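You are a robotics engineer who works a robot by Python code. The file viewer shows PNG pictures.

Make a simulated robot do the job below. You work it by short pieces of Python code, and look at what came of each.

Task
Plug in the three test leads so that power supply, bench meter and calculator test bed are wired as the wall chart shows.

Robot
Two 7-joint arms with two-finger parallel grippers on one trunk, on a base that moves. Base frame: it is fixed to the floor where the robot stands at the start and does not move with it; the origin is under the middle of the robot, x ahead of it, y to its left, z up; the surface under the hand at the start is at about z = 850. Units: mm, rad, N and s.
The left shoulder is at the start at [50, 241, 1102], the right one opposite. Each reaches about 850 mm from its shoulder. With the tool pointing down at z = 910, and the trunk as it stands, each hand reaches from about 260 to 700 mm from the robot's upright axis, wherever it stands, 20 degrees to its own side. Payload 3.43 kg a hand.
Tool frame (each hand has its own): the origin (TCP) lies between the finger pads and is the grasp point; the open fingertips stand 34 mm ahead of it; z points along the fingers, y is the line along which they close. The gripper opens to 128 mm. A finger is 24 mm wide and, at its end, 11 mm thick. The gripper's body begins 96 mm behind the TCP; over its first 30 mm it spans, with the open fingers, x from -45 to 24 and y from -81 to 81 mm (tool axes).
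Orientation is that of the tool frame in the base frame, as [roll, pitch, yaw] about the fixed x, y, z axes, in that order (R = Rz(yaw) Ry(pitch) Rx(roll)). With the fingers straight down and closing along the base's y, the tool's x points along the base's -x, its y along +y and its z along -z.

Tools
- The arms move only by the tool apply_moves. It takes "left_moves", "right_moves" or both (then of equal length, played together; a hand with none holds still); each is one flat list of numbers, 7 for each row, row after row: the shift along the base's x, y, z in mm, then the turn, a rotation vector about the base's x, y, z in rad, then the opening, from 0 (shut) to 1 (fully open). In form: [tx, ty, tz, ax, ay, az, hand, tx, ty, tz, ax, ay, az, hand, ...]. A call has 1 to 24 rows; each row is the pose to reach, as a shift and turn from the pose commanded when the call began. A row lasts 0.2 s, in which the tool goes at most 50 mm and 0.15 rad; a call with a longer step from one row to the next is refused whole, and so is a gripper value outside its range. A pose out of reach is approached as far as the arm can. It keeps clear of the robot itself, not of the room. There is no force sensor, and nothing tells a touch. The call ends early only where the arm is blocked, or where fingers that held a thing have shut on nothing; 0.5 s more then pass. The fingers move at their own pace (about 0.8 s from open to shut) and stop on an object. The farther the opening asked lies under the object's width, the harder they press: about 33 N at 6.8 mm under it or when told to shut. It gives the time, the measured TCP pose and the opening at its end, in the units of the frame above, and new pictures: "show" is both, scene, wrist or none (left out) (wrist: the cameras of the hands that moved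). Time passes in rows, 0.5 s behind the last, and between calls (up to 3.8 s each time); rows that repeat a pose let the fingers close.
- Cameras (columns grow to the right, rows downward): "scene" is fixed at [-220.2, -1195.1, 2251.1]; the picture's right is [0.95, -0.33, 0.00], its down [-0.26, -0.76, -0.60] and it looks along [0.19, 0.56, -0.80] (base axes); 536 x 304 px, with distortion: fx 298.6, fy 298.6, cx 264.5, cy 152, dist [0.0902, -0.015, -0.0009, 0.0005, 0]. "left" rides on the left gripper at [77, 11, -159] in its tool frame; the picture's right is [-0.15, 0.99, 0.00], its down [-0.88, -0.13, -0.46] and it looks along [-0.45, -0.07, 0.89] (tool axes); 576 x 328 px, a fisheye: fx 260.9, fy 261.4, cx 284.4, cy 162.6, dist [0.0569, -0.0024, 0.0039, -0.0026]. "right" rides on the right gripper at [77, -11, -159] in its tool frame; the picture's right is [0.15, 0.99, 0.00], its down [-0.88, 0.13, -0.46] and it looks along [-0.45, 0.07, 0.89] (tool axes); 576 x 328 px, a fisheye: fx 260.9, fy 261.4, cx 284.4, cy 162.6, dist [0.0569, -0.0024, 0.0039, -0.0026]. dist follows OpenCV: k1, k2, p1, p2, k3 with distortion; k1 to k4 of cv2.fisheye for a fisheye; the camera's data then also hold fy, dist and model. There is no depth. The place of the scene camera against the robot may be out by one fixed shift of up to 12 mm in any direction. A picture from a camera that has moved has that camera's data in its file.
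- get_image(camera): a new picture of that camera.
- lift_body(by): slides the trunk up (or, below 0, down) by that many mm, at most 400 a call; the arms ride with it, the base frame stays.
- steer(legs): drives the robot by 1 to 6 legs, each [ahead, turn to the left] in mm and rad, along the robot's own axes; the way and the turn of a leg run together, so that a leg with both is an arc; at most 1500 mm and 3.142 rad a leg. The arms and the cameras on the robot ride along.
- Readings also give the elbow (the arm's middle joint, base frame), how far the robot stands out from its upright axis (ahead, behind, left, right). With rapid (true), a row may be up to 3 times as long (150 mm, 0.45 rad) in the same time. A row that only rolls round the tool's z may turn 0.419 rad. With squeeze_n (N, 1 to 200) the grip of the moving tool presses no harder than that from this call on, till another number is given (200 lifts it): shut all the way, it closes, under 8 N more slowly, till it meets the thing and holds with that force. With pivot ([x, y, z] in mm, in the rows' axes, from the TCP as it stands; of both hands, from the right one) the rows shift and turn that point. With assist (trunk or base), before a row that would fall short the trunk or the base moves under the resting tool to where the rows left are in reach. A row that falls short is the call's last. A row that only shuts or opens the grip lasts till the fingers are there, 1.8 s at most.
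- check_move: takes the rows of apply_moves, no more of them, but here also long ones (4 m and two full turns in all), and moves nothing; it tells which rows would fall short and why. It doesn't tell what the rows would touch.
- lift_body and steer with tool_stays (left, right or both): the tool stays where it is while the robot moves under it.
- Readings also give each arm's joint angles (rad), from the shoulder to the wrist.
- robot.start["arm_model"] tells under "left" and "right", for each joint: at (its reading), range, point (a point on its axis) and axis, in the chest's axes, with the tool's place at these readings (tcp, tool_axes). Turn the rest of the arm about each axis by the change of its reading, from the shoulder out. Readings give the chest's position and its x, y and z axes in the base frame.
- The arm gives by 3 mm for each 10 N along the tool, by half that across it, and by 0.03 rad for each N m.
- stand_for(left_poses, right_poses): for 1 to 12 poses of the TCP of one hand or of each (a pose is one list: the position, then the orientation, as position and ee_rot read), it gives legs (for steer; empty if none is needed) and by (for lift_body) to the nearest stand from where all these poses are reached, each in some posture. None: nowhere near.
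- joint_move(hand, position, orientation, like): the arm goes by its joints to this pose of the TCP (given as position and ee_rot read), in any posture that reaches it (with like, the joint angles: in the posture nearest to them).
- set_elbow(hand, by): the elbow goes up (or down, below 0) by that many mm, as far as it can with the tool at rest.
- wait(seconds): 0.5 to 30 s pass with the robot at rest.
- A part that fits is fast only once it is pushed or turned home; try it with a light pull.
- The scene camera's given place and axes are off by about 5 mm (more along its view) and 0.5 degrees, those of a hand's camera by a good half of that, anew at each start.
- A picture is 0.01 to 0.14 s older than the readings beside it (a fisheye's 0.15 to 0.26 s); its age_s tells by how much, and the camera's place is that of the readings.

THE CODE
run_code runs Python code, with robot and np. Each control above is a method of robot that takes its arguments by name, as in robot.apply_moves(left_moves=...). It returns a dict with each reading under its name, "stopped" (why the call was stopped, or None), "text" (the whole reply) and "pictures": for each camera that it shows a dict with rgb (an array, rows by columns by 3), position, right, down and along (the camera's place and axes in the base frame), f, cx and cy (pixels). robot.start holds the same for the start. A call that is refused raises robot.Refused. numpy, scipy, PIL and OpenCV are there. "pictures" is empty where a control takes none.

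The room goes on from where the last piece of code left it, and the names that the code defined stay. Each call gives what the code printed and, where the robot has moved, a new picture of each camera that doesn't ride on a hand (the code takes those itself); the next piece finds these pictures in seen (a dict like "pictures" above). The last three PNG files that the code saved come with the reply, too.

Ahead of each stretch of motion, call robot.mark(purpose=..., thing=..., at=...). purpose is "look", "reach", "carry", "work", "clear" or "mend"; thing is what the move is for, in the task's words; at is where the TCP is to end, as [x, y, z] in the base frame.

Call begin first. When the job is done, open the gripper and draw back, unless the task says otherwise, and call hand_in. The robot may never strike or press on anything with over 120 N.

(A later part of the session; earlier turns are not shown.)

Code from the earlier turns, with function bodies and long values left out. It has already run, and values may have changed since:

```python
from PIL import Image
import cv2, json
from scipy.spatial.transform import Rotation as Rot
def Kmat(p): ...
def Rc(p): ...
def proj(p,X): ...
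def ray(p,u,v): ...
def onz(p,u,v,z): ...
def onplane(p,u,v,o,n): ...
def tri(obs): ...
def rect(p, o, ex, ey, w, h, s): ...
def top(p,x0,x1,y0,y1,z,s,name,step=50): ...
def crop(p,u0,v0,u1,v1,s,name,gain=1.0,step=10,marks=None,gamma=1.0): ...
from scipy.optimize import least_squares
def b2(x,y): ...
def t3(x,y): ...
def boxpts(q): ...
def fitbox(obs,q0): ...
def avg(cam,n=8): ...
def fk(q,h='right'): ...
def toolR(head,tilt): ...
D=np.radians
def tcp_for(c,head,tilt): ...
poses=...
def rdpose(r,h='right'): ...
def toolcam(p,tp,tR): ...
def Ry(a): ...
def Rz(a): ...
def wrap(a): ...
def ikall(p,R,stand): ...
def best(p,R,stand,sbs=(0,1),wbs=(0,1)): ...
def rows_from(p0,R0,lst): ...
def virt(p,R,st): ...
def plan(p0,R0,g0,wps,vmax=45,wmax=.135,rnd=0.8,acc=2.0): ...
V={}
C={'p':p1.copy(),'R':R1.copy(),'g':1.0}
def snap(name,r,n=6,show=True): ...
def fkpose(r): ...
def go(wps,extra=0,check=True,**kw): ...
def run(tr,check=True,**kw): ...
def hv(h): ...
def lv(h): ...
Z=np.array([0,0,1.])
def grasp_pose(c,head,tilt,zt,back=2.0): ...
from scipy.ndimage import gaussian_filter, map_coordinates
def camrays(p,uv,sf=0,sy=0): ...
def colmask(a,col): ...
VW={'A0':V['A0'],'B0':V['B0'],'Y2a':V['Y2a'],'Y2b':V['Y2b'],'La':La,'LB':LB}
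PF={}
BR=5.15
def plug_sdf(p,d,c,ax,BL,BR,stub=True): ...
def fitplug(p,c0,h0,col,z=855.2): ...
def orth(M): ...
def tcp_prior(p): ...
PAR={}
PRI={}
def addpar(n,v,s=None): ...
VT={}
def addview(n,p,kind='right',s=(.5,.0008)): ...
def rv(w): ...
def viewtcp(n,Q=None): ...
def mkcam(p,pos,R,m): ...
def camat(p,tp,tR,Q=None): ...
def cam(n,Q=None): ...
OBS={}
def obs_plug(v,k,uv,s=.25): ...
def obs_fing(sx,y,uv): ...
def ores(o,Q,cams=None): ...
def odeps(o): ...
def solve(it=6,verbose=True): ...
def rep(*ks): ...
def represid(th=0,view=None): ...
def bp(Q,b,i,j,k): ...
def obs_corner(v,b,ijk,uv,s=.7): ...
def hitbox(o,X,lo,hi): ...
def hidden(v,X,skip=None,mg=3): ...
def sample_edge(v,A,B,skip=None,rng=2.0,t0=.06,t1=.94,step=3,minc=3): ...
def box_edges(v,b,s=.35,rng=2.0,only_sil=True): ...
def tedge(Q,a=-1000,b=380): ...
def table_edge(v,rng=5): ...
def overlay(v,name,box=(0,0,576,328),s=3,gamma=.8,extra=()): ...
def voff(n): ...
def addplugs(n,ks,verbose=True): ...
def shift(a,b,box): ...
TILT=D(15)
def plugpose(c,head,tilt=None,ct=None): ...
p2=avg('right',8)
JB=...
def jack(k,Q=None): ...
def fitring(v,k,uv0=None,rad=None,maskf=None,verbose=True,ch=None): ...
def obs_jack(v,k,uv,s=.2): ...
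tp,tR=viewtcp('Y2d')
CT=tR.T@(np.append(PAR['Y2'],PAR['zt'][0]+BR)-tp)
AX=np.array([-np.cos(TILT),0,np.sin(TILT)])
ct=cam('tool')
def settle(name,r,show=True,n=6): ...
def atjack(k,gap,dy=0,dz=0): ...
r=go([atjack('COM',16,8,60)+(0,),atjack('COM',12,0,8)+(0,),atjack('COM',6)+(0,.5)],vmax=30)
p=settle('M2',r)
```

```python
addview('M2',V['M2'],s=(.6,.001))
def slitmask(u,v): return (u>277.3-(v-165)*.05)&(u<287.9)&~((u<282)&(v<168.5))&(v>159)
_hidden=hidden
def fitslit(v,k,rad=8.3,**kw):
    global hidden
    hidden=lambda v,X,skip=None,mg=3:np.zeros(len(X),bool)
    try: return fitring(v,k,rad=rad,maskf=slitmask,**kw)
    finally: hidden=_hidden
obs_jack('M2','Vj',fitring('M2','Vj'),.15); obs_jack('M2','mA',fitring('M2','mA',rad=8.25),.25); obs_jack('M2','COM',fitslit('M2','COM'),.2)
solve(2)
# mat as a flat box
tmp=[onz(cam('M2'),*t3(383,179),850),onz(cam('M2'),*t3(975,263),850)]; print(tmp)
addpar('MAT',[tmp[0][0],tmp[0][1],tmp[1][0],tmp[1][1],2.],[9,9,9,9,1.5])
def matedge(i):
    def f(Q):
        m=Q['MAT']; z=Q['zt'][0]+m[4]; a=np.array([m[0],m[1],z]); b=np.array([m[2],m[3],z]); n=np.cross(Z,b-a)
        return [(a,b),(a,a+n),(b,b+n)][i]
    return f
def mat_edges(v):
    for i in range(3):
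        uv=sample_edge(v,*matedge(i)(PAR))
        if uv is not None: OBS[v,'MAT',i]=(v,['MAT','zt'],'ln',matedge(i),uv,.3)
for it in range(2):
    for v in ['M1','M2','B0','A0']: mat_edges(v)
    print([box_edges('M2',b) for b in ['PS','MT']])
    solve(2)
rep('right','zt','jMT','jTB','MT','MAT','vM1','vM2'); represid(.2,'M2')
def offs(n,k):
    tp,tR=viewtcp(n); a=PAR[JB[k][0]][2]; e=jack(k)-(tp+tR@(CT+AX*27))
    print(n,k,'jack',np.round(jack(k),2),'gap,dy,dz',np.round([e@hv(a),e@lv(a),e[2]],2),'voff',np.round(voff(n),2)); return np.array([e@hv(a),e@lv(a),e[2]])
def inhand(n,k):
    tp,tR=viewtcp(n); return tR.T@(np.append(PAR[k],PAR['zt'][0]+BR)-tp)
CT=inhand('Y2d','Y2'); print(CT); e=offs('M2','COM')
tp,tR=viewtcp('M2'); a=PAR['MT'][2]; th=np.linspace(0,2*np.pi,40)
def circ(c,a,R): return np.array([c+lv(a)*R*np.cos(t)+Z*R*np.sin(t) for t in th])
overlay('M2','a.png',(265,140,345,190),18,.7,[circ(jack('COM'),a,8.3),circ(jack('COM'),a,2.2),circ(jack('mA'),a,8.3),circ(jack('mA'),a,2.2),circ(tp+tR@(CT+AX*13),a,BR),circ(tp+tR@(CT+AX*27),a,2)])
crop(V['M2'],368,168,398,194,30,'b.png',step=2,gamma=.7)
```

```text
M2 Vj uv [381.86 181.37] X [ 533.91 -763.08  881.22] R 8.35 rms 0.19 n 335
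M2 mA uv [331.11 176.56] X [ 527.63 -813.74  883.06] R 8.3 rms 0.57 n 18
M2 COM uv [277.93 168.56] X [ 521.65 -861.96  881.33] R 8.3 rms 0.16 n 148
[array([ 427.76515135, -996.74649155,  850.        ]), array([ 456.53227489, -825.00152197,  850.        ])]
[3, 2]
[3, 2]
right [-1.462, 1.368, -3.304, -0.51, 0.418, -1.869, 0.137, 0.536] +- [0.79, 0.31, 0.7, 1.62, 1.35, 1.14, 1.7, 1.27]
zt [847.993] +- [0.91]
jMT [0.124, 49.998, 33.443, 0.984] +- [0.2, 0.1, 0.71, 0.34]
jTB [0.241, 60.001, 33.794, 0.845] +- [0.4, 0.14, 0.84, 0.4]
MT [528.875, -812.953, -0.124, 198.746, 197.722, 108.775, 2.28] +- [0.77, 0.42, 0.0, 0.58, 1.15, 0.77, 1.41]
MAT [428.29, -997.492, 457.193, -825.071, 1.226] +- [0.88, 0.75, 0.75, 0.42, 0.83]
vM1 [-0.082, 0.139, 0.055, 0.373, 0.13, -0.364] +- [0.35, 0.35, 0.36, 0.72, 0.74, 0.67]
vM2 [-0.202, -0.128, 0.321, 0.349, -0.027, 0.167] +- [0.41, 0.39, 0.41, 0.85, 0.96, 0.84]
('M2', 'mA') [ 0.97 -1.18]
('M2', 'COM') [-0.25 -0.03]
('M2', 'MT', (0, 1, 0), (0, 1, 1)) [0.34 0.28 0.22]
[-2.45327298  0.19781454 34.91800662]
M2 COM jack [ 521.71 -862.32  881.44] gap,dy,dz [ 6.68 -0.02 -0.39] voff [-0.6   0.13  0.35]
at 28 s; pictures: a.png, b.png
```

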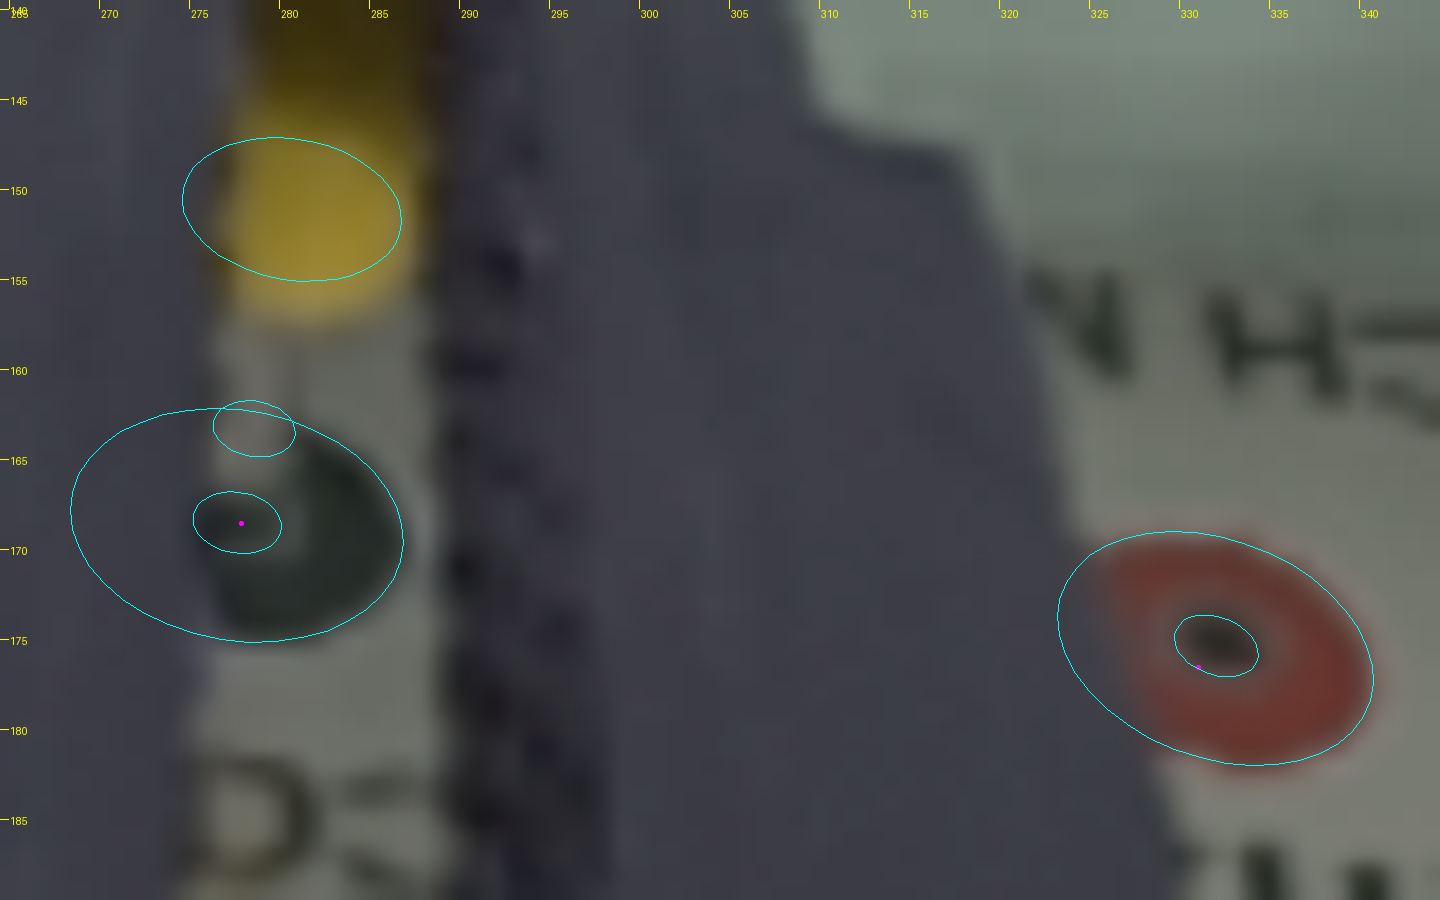

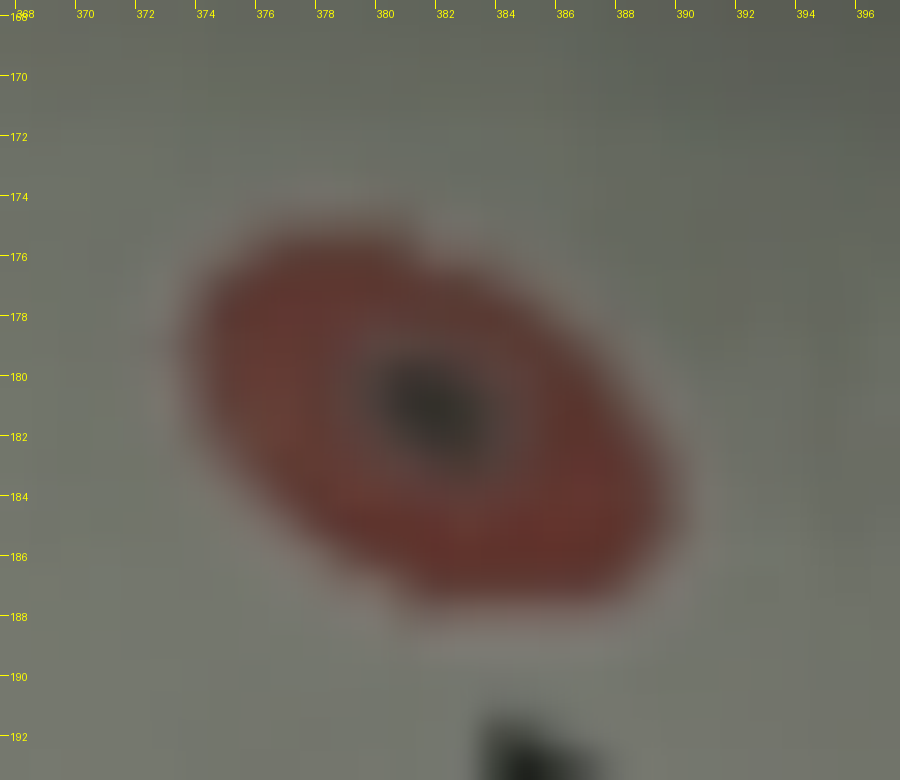

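```python
OBS.pop(('M2','mA'))
for v in ['Y2c','Y2d']: OBS.pop((v,'Y2'))
CT=CT+AX*1.8
robot.mark(purpose='work',thing='yellow test lead plug into the bench meter COM jack',at=[float(x) for x in C['p']+hv(a)*20])
pre=C['p']+Z*e[2]+lv(a)*e[1]
r=go([(pre+hv(a)*2,C['R'],0),(pre+hv(a)*9,C['R'],0)],vmax=4,acc=1)
p=settle('M3',r,show=False)
def relpose(n0,n1,pts=None):
    """hand pose of view n1 from tracked patches of n0 (3D by ray casting on known surfaces)"""
    c0=cam(n0); A=VW[n0]; B=V[n1]; g0=(A['rgbf']@[.3,.59,.11]).astype(np.float32); g1=(B['rgbf']@[.3,.59,.11]).astype(np.float32)
    uv=cv2.goodFeaturesToTrack(g0,300,.003,7,blockSize=5).reshape(-1,2); d=camrays(c0,uv)@Rc(c0); o=c0['position']
    t=(PAR['zt'][0]+3-o[2])/d[:,2]; t[t<0]=1e5; X=o+d*t[:,None]
    ok=((X-[PAR['edge'][0],0,0])@hv(PAR['edge'][1])>5)&(t<450)&~((X[:,1]<-930)&(X[:,0]>470))
    for b in ['PS','MT','TB']:
        x,y,a_,w,dd,h,z0=PAR[b]; O=np.array([x,y,PAR['zt'][0]]); ol=(o-O)@Rz(a_); dl=d@Rz(a_)
        t1=(np.array([0,-w/2,0])-ol)/dl; t2=(np.array([dd,w/2,h])-ol)/dl; tn=np.minimum(t1,t2).max(1); tf=np.maximum(t1,t2).min(1)
        hit=(tn<tf+1)&(tn>0)&(tn<t); t[hit]=tn[hit]; ok|=hit
    X=o+d*t[:,None]; ok&=~hidden(n0,o+d*(t[:,None]-14),mg=5); uv=uv[ok]; X=X[ok]
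    tp0,tR0=viewtcp(n0); tp1=tp0+B['cmd'][0]-A['cmd'][0]; g=proj(camat(B,tp1,tR0),X).astype(np.float32)
    u8=lambda x:np.clip(x*1.4*g0.mean()/x.mean(),0,255).astype(np.uint8)
    uv1,st,_=cv2.calcOpticalFlowPyrLK(u8(g0),u8(g1),uv,g.copy(),winSize=(11,11),maxLevel=1,flags=cv2.OPTFLOW_USE_INITIAL_FLOW)
    k=st.ravel()>0
    f=lambda q:np.concatenate([((proj(camat(B,tp1+q[:3],rv(q[3:])@tR0),X[k])-uv1[k])/.15).ravel(),q[3:]/20])
    rs=least_squares(f,np.zeros(6),loss='soft_l1'); rs=least_squares(f,rs.x,loss='cauchy'); q=rs.x
    dp=q[:3]+(rv(q[3:])-np.eye(3))@tR0@CT
    print(n1,'vs',n0,'n',k.sum(),'inl',(np.abs(rs.fun[:-3]).reshape(-1,2).max(1)<2.5).sum(),'cmd move',np.round(B['cmd'][0]-A['cmd'][0],2),'lag at plug',np.round(dp,2),'rot mrad',np.round(q[3:],1))
    return dp
relpose('M2','M3')
def strip(names,box=(262,110,302,195),s=10,name='b.png',gamma=.7):
    ims=[crop(V[n],*box,s,None,step=5,gamma=gamma) for n in names]; W=Image.new('RGB',(sum(i.width for i in ims),ims[0].height))
    for i,im in enumerate(ims): W.paste(im,(i*im.width,0))
    W.save(name)
strip(['M2','M3'])
```

```text
4 rows; stopped: None []
M3 cmd [ 486.58 -858.2   914.3 ] read-cmd [-0.18 -0.4   0.3 ] fk-cmd [-0.98 -0.59  0.15] w 9.5
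  rot read [ 0.0004  0.0078 -0.0033] fk [ 0.0014  0.0049 -0.004 ]
  cam in cmd tool [  78.32  -10.64 -158.47] [ 1.429e-01  9.897e-01 -6.000e-04] [-0.4471  0.0651  0.8921] in read [  79.46  -10.69 -157.51]
  q [1.766, 1.531, -1.911, 0.993, 1.744, -1.211, -0.344] el [166.8, -704.3, 1175.3] chest [33.5, -163.5, 1176.7] stopped None
M3 vs M2 n 37 inl 26 cmd move [ 8.93 -1.14 -0.39] lag at plug [-0.6   0.07 -0.44] rot mrad [1.1 7.6 1.3]
at 30 s; pictures: scene, b.png
```

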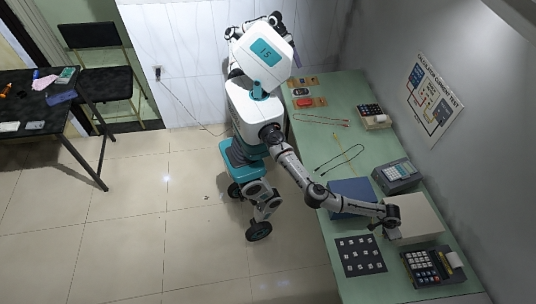

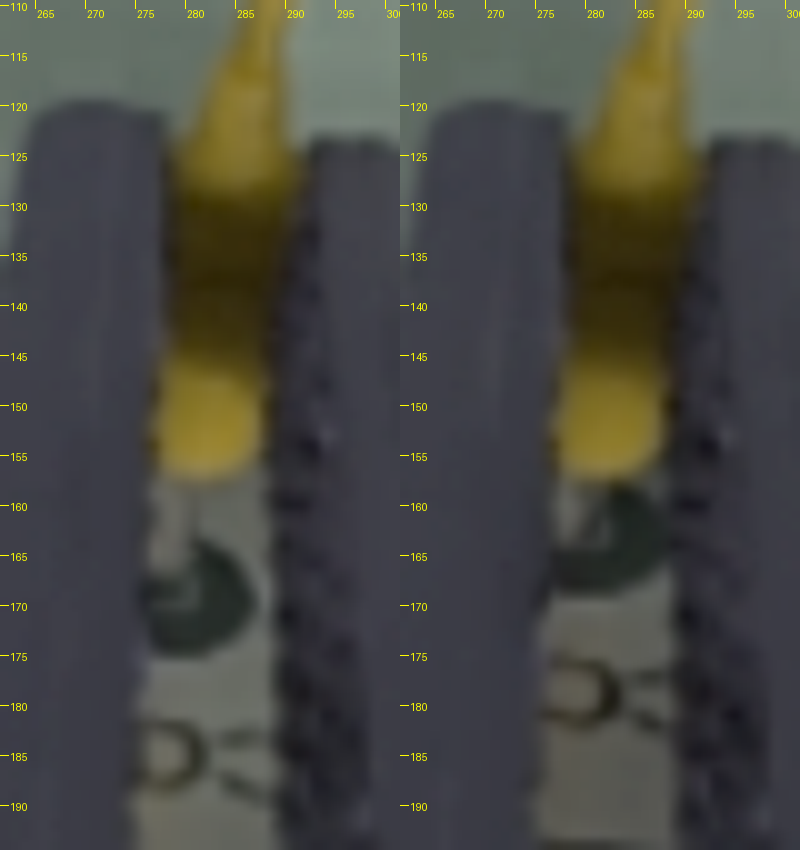

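```python
r=go([(pre+hv(a)*22,C['R'],0)],vmax=4,acc=1)
p=settle('M4',r,show=False)
relpose('M2','M4'); strip(['M2','M3','M4'])
for n in ['M3','M4']:
    V[n]['contact']=True; addview(n,V[n],s=(.8,.0015)); obs_jack(n,'Vj',fitring(n,'Vj'),.15); solve(1); mat_edges(n); print([box_edges(n,b) for b in ['PS','MT']])
solve(2)
for n in ['M2','M3','M4']: offs(n,'COM'); represid(.25,n)
```

```text
5 rows; stopped: None []
M4 cmd [ 499.48 -859.82  914.3 ] read-cmd [-3.38  0.32  0.7 ] fk-cmd [-1.58  0.26  0.09] w 9.5
  rot read [0.0036 0.0084 0.0015] fk [0.0027 0.0081 0.0021]
  cam in cmd tool [  78.4   -11.27 -159.42] [ 0.1459  0.9892 -0.0046] [-0.4429  0.0695  0.8939] in read [  76.69  -10.67 -157.23]
  q [1.744, 1.478, -1.915, 0.922, 1.782, -1.208, -0.374] el [182.4, -697.8, 1176.7] chest [34.2, -163.0, 1176.6] stopped None
M4 vs M2 n 34 inl 16 cmd move [21.83 -2.75 -0.39] lag at plug [-1.88  0.34 -0.38] rot mrad [-1.8  6.   4.4]
M3 Vj uv [385.36 176.04] X [ 534.02 -763.89  882.09] R 8.28 rms 0.18 n 339
[3, 2]
M4 Vj uv [389.78 167.29] X [ 534.25 -763.08  881.79] R 8.38 rms 0.18 n 330
[3, 2]
M2 COM jack [ 521.92 -862.31  881.38] gap,dy,dz [ 4.91  0.04 -0.43] voff [-0.43  0.09  0.34]
M3 COM jack [ 521.92 -862.31  881.38] gap,dy,dz [-3.06  0.16  0.16] voff [-1.35  0.17  0.28]
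M4 COM jack [ 521.92 -862.31  881.38] gap,dy,dz [-14.25   0.12   0.13] voff [-3.09  0.22  0.41]
at 31 s; pictures: scene, b.png
```

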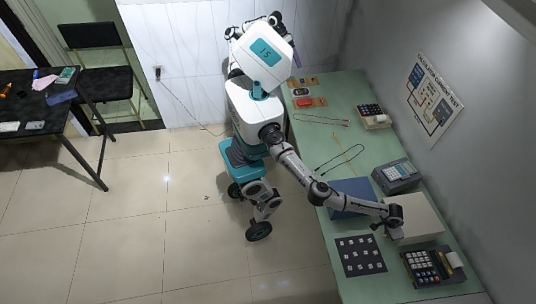

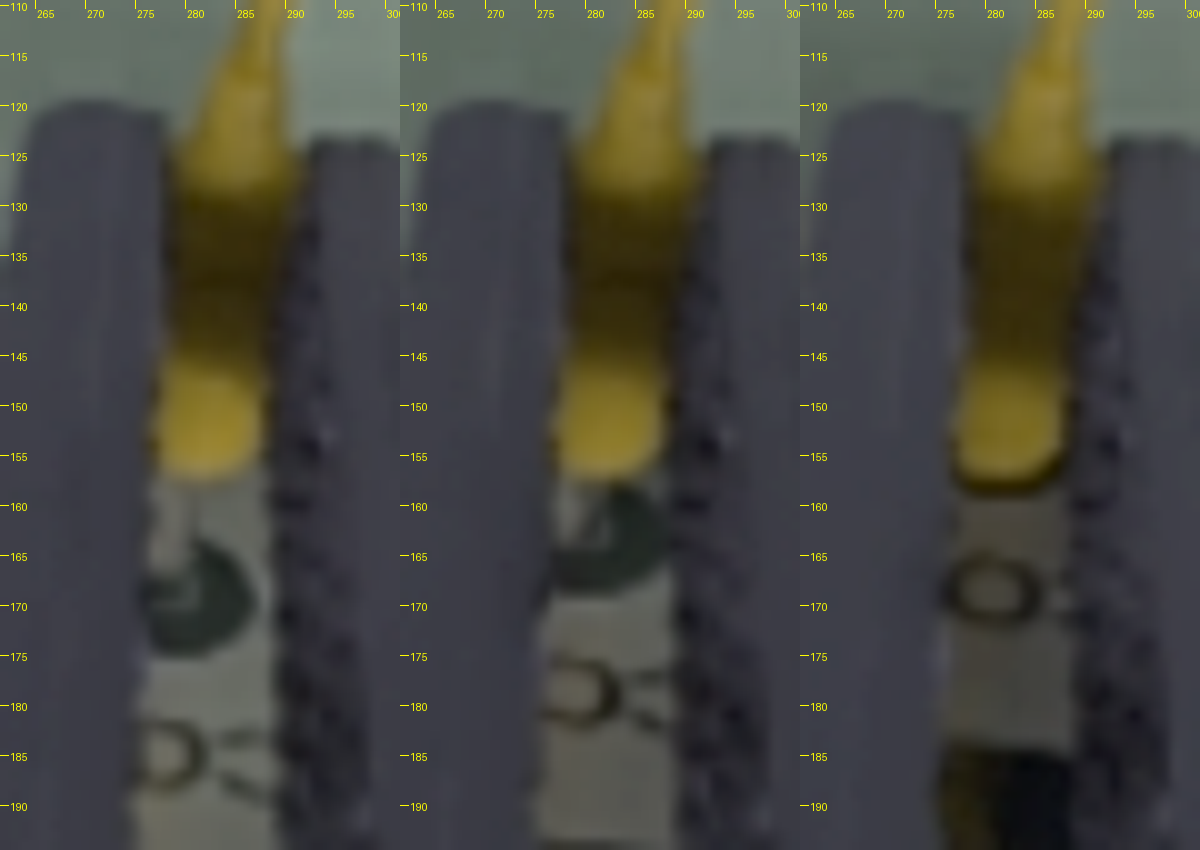

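```python
r=run([(pre+hv(a)*20,C['R'],0),(pre+hv(a)*18.5,C['R'],0)])
p=settle('M5',r,show=False)
relpose('M4','M5'); strip(['M4','M5'])
print(shift(V['M4'],V['M5'],(277,162,288,178)),shift(V['M4'],V['M5'],(375,150,410,195)),shift(V['M4'],V['M5'],(280,113,292,132)))
```

```text
2 rows; stopped: None []
M5 cmd [ 496.01 -859.38  914.3 ] read-cmd [-0.11  0.08  0.4 ] fk-cmd [-0.21  0.1  -1.1 ] w 9.5
  rot read [0.0016 0.0006 0.0012] fk [-0.0006  0.0012 -0.002 ]
  cam in cmd tool [  77.67  -11.22 -156.43] [0.1446 0.9895 0.0014] [-0.4518  0.0648  0.8898] in read [  77.79  -10.95 -155.97]
  q [1.745, 1.492, -1.911, 0.942, 1.772, -1.199, -0.363] el [178.4, -699.5, 1179.2] chest [33.6, -162.5, 1176.2] stopped None
M5 vs M4 n 38 inl 37 cmd move [-3.47  0.43  0.  ] lag at plug [ 3.4  -0.36 -0.21] rot mrad [-4.7 -9.7 -1.6]
(array([-0.18,  0.29]), 0.978) (array([0.02, 0.29]), 0.992) (array([-0.14, -0.  ]), 0.997)
at 32 s; pictures: scene, b.png
```

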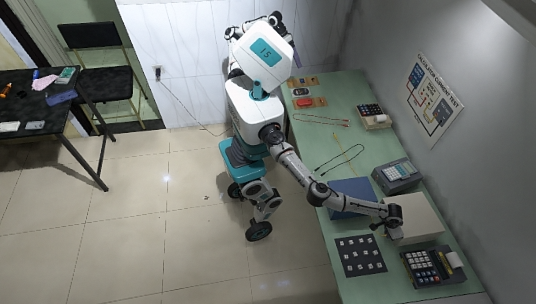

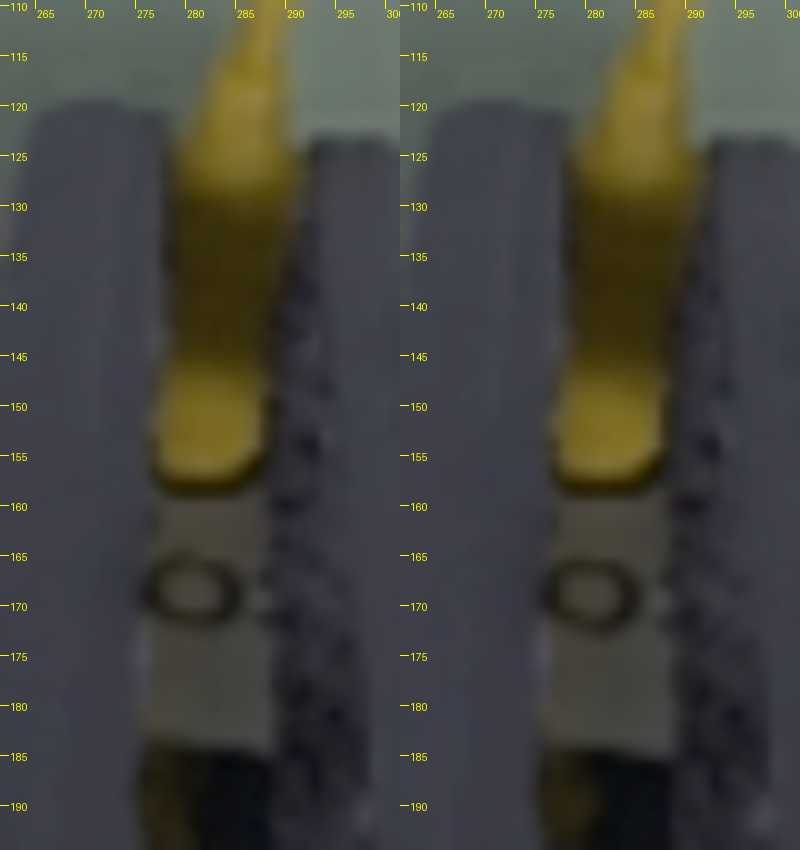

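```python
robot.mark(purpose='clear',thing='yellow test lead plug in COM',at=[float(x) for x in C['p']-C['R'][:,2]*60])
G=30/128
r=run([(C['p']+hv(a)*.6,C['R'],G)])
p=snap('M6',r,3,show=False); strip(['M5','M6'],(255,100,315,190),9,'c.png')
robot.mark(purpose='reach',thing='black test lead, first plug',at=[381,-449,885])
TILT=D(11); hK=D(-159.8)
pg,Rg=grasp_pose(PAR['K1'],hK,TILT,849.6,3.0)
wps=[(C['p']-C['R'][:,2]*50,C['R'],G,.7),([462,-830,1055],toolR(D(-15),D(12)),G),([430,-690,1085],toolR(D(-55),D(8)),G),([392,-500,1060],toolR(D(-112),D(8)),G),(pg+Z*30-hv(hK)*3,Rg,G)]
tr=plan(C['p'],C['R'],C['g'],wps,wmax=.145); print(len(tr))
def clearance(tr,verbose=True):
    # lowest distance from a coarse hand model to the three boxes
    out=[]
    for p,R,g in tr:
        w=max(g*64,5); pts=[[x,s*y,z] for x in(-12,12) for s in(-1,1) for y,z in[(w,34),(w+11,34),(w+20,4),(w+20,-40),(w,-40)]]
        pts+=[[x,y,z] for x in(-45,-10,24) for y in(-81,-40,0,40,81) for z in(-96,-126)]+[[77+x,-11+y,-159+z] for x in(-22,22) for y in(-22,22) for z in(-20,15)]
        X=p+np.array(pts,float)@R.T; dm=[]
        for b in ['PS','MT','TB']:
            x,y,a_,w_,d,h,z0=PAR[b]; L=(X-[x,y,850])@Rz(a_); lo=np.array([0,-w_/2,0]); hi=np.array([d,w_/2,h])
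            dm.append(np.linalg.norm(np.maximum(np.maximum(lo-L,L-hi),0),axis=1).min())
        out.append(dm)
    out=np.array(out)
    if verbose: print('clear PS,MT,TB',np.round(out.min(0)),out.argmin(0))
    return out
clearance(tr)
print(robot.check_move(right_moves=rows_from(C['p'],C['R'],tr[1::2]+[tr[-1]]))['text'])
```

```text
1 rows; stopped: None []
M6 cmd [ 496.61 -859.46  914.3 ] read-cmd [-0.61  0.26  0.5 ] fk-cmd [-0.87  0.41 -1.01] w 29.6
  rot read [0.0016 0.0006 0.0012] fk [ 0.0001  0.0008 -0.0022]
  cam in cmd tool [  78.04  -11.1  -156.63] [0.1447 0.9895 0.0013] [-0.452   0.0649  0.8897] in read [  77.69  -10.93 -155.95]
  q [1.745, 1.492, -1.911, 0.942, 1.773, -1.199, -0.363] el [178.4, -699.5, 1179.2] chest [33.5, -162.4, 1176.2] stopped None
24
clear PS,MT,TB [ 36.   8. 183.] [6 0 0]
right hand would fall short: row 11, 12, 13 (row 11: joint 2, 7 at its end (1 is at the shoulder); short by 43.0 mm and 0.227 rad; another posture of the arm reaches the last pose; with assist the robot looks for a place from which the rows are in reach)
at 33 s; pictures: scene, c.png
```

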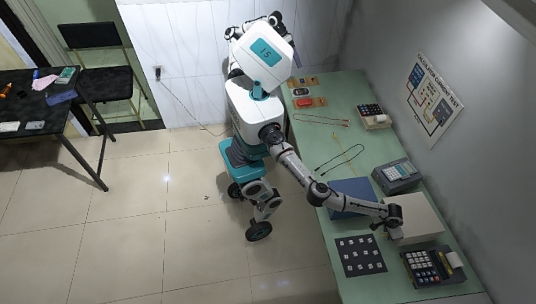

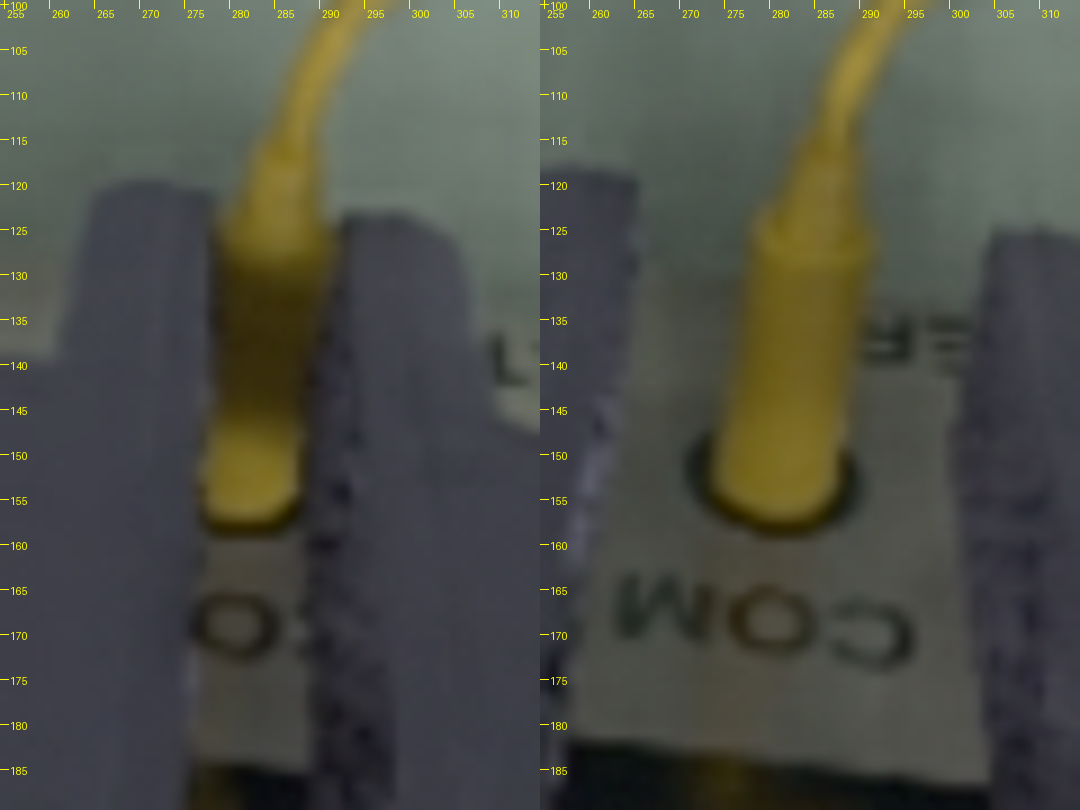

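```python
def chk(tr):
    if len(tr)>24: tr=[tr[i] for i in np.unique(np.round(np.linspace(0,len(tr)-1,24)).astype(int))]
    return robot.check_move(right_moves=rows_from(C['p'],C['R'],[t[:3] for t in tr]))['text']
cands={}
for nm,(x1,x2,z2) in {'a':(555,520,1010),'b':(555,480,1010),'c':(560,560,1000)}.items():
    wps=[(C['p']-C['R'][:,2]*50,C['R'],G,.7),([485,-835,1020],toolR(D(-12),D(12)),G),([x1,-750,1025],toolR(D(-35),D(8)),G),([x1+5,-590,1020],toolR(D(-75),D(8)),G),([x2,-510,z2],toolR(D(-100),D(8)),G),(pg+Z*30-hv(hK)*3,Rg,G)]
    tr=plan(C['p'],C['R'],C['g'],wps,wmax=.145,vmax=48); cands[nm]=tr; print(nm,len(tr)); clearance(tr)
    print(chk(tr+[(pg,Rg,G)])); print('  then Y1:',chk(tr+[(pg,Rg,G),([500,-400,960],toolR(0,.2),G),poses['Yh']+(G,),poses['Y1']+(G,)]))
```

```text
a 23
clear PS,MT,TB [18.  8. 74.] [11  0 10]
right hand would fall short: row 18, 19, 20, 21, 22, 23, 24 (row 18: joint 7 at its end (1 is at the shoulder); short by 4.0 mm and 0.017 rad; another posture of the arm reaches the last pose; with assist the robot looks for a place from which the rows are in reach)
  then Y1: right hand would fall short: row 16, 17, 18, 19, 20, 21, 22 (row 16: joint 7 at its end (1 is at the shoulder); short by 4.0 mm and 0.017 rad; another posture of the arm reaches the last pose; with assist the robot looks for a place from which the rows are in reach)
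b 23
clear PS,MT,TB [11.  8. 74.] [11  0 10]
right hand would fall short: row 19, 20, 21, 22, 23, 24 (row 19: joint 3, 7 at its end (1 is at the shoulder); short by 23.0 mm and 0.157 rad; another posture of the arm reaches the last pose; with assist the robot looks for a place from which the rows are in reach)
  then Y1: right hand would fall short: row 17, 18, 19, 20, 21, 22 (row 17: joint 3, 7 at its end (1 is at the shoulder); short by 23.0 mm and 0.157 rad; another posture of the arm reaches the last pose; with assist the robot looks for a place from which the rows are in reach)
c 23
clear PS,MT,TB [23.  8. 56.] [10  0 13]
right hand would fall short: row 19, 20, 21, 22, 23, 24 (row 19: joint 3, 7 at its end (1 is at the shoulder); short by 17.0 mm and 0.087 rad; another posture of the arm reaches the last pose; with assist the robot looks for a place from which the rows are in reach)
  then Y1: right hand would fall short: row 17, 18, 19, 20, 21, 22 (row 17: joint 3, 7 at its end (1 is at the shoulder); short by 17.0 mm and 0.087 rad; another posture of the arm reaches the last pose; with assist the robot looks for a place from which the rows are in reach)
at 33 s; pictures: scene
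```

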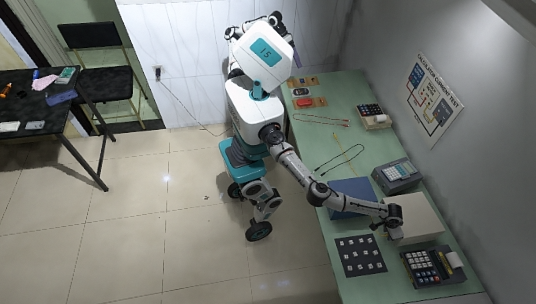

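```python
stB=(33.5,-163,.0935,1176.5)
o,d=ikall(pg,Rg,stB)
for sb,wb,q,m,el in o:
    if wb==0:
        for i in np.where(m>0)[0]: print(sb,np.round(q[i],2),np.round(el[i]))
end=(pg+Z*30-hv(hK)*3,Rg,G)
var={'d':[([553,-750,1025],-8,12),([560,-590,1010],-15,12),([430,-470,960],-60,8),([385,-445,935],-125,8)],
 'e':[([553,-750,1025],-15,10),([560,-590,1000],-40,8),([440,-460,940],-95,5)],
 'f':[([500,-740,1065],-15,10),([450,-560,1060],-40,8),([385,-440,960],-95,5)],
 'g':[([553,-750,1025],-8,12),([560,-570,990],-15,12),([400,-430,930],-60,8)]}
for nm,l in var.items():
    wps=[(C['p']-C['R'][:,2]*50,C['R'],G,.7),([485,-835,1020],toolR(D(-8),D(12)),G)]+[(x,toolR(D(h),D(t)),G) for x,h,t in l]+[end]
    tr=plan(C['p'],C['R'],C['g'],wps,wmax=.145,vmax=48); cands[nm]=tr; print(nm,len(tr)); clearance(tr)
    print(chk(tr+[(pg,Rg,G)]))
```

```text
0 [ 2.17  1.08 -2.51  2.15  1.72 -1.25 -2.51] [ 269. -652. 1252.]
0 [ 2.06  1.14 -2.36  2.15  1.68 -1.33 -2.5 ] [ 264. -660. 1232.]
0 [ 1.92  1.18 -2.19  2.15  1.64 -1.41 -2.5 ] [ 259. -666. 1211.]
0 [ 1.74  1.22 -1.97  2.15  1.6  -1.49 -2.49] [ 255. -671. 1189.]
0 [ 1.52  1.24 -1.72  2.15  1.56 -1.56 -2.49] [ 250. -673. 1167.]
0 [ 1.28  1.24 -1.46  2.15  1.52 -1.64 -2.49] [ 246. -674. 1145.]
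0 [ 1.06  1.23 -1.2   2.15  1.48 -1.72 -2.5 ] [ 242. -672. 1123.]
0 [ 0.87  1.19 -0.98  2.15  1.44 -1.8  -2.51] [ 239. -669. 1101.]
0 [ 0.72  1.14 -0.8   2.15  1.4  -1.87 -2.52] [ 235. -664. 1079.]
0 [ 0.61  1.09 -0.65  2.15  1.35 -1.95 -2.54] [ 232. -657. 1058.]
1 [-0.69  2.56  0.11  2.15  2.13 -0.74 -2.74] [ 301. -550. 1365.]
1 [-0.7   2.48  0.16  2.15  2.05 -0.81 -2.68] [ 297. -568. 1353.]
1 [-0.72  2.41  0.21  2.15  1.99 -0.88 -2.64] [ 292. -586. 1340.]
1 [-0.74  2.34  0.28  2.15  1.92 -0.95 -2.6 ] [ 288. -602. 1325.]
1 [-0.78  2.26  0.35  2.15  1.87 -1.03 -2.57] [ 283. -617. 1308.]
1 [-0.82  2.19  0.43  2.15  1.82 -1.1  -2.55] [ 278. -630. 1291.]
1 [-0.89  2.13  0.52  2.15  1.77 -1.18 -2.53] [ 274. -642. 1272.]
1 [-0.97  2.06  0.64  2.15  1.72 -1.25 -2.51] [ 269. -652. 1252.]
1 [-1.08  2.01  0.78  2.15  1.68 -1.33 -2.5 ] [ 264. -660. 1232.]
d 28
clear PS,MT,TB [10.  8. 71.] [9 0 9]
right hand would fall short: row 18, 19, 20, 21, 22, 23, 24 (row 18: joint 7 at its end (1 is at the shoulder); short by 7.0 mm and 0.14 rad; another posture of the arm reaches the last pose; with assist the robot looks for a place from which the rows are in reach)
e 25
clear PS,MT,TB [ 4.  8. 58.] [9 0 9]
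right hand would fall short: row 19, 20, 21, 22, 23, 24 (row 19: joint 7 at its end (1 is at the shoulder); short by 18.0 mm and 0.314 rad; another posture of the arm reaches the last pose; with assist the robot looks for a place from which the rows are in reach)
f 26
clear PS,MT,TB [ 20.   8. 157.] [10  0  6]
right hand would fall short: row 18, 19, 20, 21, 22, 23, 24 (row 18: joint 3, 7 at its end (1 is at the shoulder); short by 6.0 mm and 0.122 rad; another posture of the arm reaches the last pose; with assist the robot looks for a place from which the rows are in reach)
g 29
clear PS,MT,TB [20.  8. 56.] [9 0 9]
right hand would fall short: row 19, 20, 21, 22, 23, 24 (row 19: joint 6, 7 at its end (1 is at the shoulder); short by 4.0 mm and 0.279 rad; another posture of the arm reaches the last pose; with assist the robot looks for a place from which the rows are in reach)
at 33 s; pictures: scene
```

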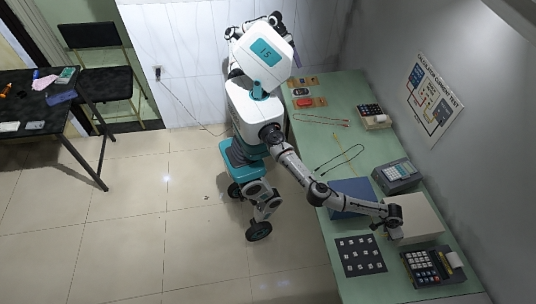

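```python
def rows_from(p0,R0,lst):
    out=[]; prev=np.zeros(3)
    for p,R,g in lst:
        w=Rot.from_matrix(R@R0.T).as_rotvec(); n=np.linalg.norm(w)
        if n>1e-6:
            w2=w*(1-2*np.pi/n)
            if np.linalg.norm(w2-prev)<np.linalg.norm(w-prev): w=w2
        prev=w; out+=list(np.asarray(p,float)-p0)+list(w)+[float(g)]
    return [float(x) for x in out]
var={'h':[([490,-700,1068],45,10),([470,-540,1062],95,8),([410,-450,985],155,8)],
     'i':[([553,-750,1040],35,10),([555,-580,1035],85,8),([440,-460,975],150,8)]}
for nm,l in var.items():
    wps=[(C['p']-C['R'][:,2]*50,C['R'],G,.7),([478,-835,1030],toolR(D(8),D(13)),G)]+[(x,toolR(D(h),D(t)),G) for x,h,t in l]+[end]
    tr=plan(C['p'],C['R'],C['g'],wps,wmax=.145,vmax=48); cands[nm]=wps; print(nm,len(tr)); clearance(tr)
    print(chk(tr+[(pg,Rg,G)]))
    print('  then Y1:',chk(tr[::2]+[(pg,Rg,G),([500,-400,960],toolR(D(120),.2),G),poses['Yh']+(G,),poses['Y1']+(G,)]))
```

```text
h 29
clear PS,MT,TB [ 17.   8. 156.] [6 0 9]
every row is in reach
  then Y1: every row is in reach
i 29
clear PS,MT,TB [15.  8. 87.] [12  0 13]
every row is in reach
  then Y1: every row is in reach
at 33 s; pictures: scene
```

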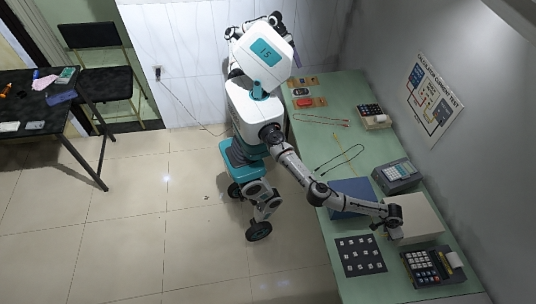

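```python
w1=[(C['p']-C['R'][:,2]*50,C['R'],G,.7),([472,-840,1055],toolR(D(10),D(13)),G),([495,-700,1075],toolR(D(40),D(10)),G)]
w2=[([472,-530,1068],toolR(D(95),D(8)),G),([410,-450,985],toolR(D(155),D(8)),G),end]
t1=plan(C['p'],C['R'],G,w1,wmax=.145); t2=plan(*t1[-1],w2,wmax=.145); print(len(t1),len(t2)); clearance(t1+t2); s=chk(t1+t2+[(pg,Rg,G)]); print(s)
assert 'every' in s
r=run(t1); p=settle('T0',r,show=False); crop(p,0,0,576,328,3,'c.png',step=20,gamma=.8)
r=run(t2); p=settle('K1b',r)
crop(p,215,75,345,175,10,'b.png',step=5,gamma=.7)
```

```text
10 22
clear PS,MT,TB [ 33.   8. 158.] [ 6  0 11]
every row is in reach
10 rows; stopped: None []
T0 cmd [ 495. -700. 1075.] read-cmd [ 0.1  1.4 -1.2] fk-cmd [-0.1   0.86 -0.67] w 29.6
  rot read [0.0029 0.0005 0.0029] fk [ 0.0029 -0.0001  0.0005]
  cam in cmd tool [  77.08  -11.16 -157.27] [ 0.1461  0.9893 -0.0023] [-0.4524  0.0689  0.8892] in read [  77.63  -11.5  -158.78]
  q [2.107, 1.456, -1.747, 1.342, 1.669, -1.799, -0.693] el [182.3, -699.6, 1199.8] chest [33.5, -162.5, 1176.2] stopped None
22 rows; stopped: None []
K1b cmd [ 384.73 -447.52  915.27] read-cmd [-1.13 -0.88  0.73] fk-cmd [-0.01 -0.2   1.33] w 29.6
  rot read [ 0.0004  0.0002 -0.0016] fk [-0.0004 -0.0005 -0.0016]
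  cam in cmd tool [  76.46  -11.59 -158.23] [ 1.463e-01  9.893e-01 -5.000e-04] [-0.45    0.0671  0.8905] in read [  77.92  -12.26 -157.76]
  q [1.735, 1.237, -1.859, 2.157, 1.658, -1.583, -2.492] el [253.5, -674.0, 1190.9] chest [33.8, -163.0, 1177.0] stopped None
at 42 s; pictures: scene, c.png, a.png, b.png
```

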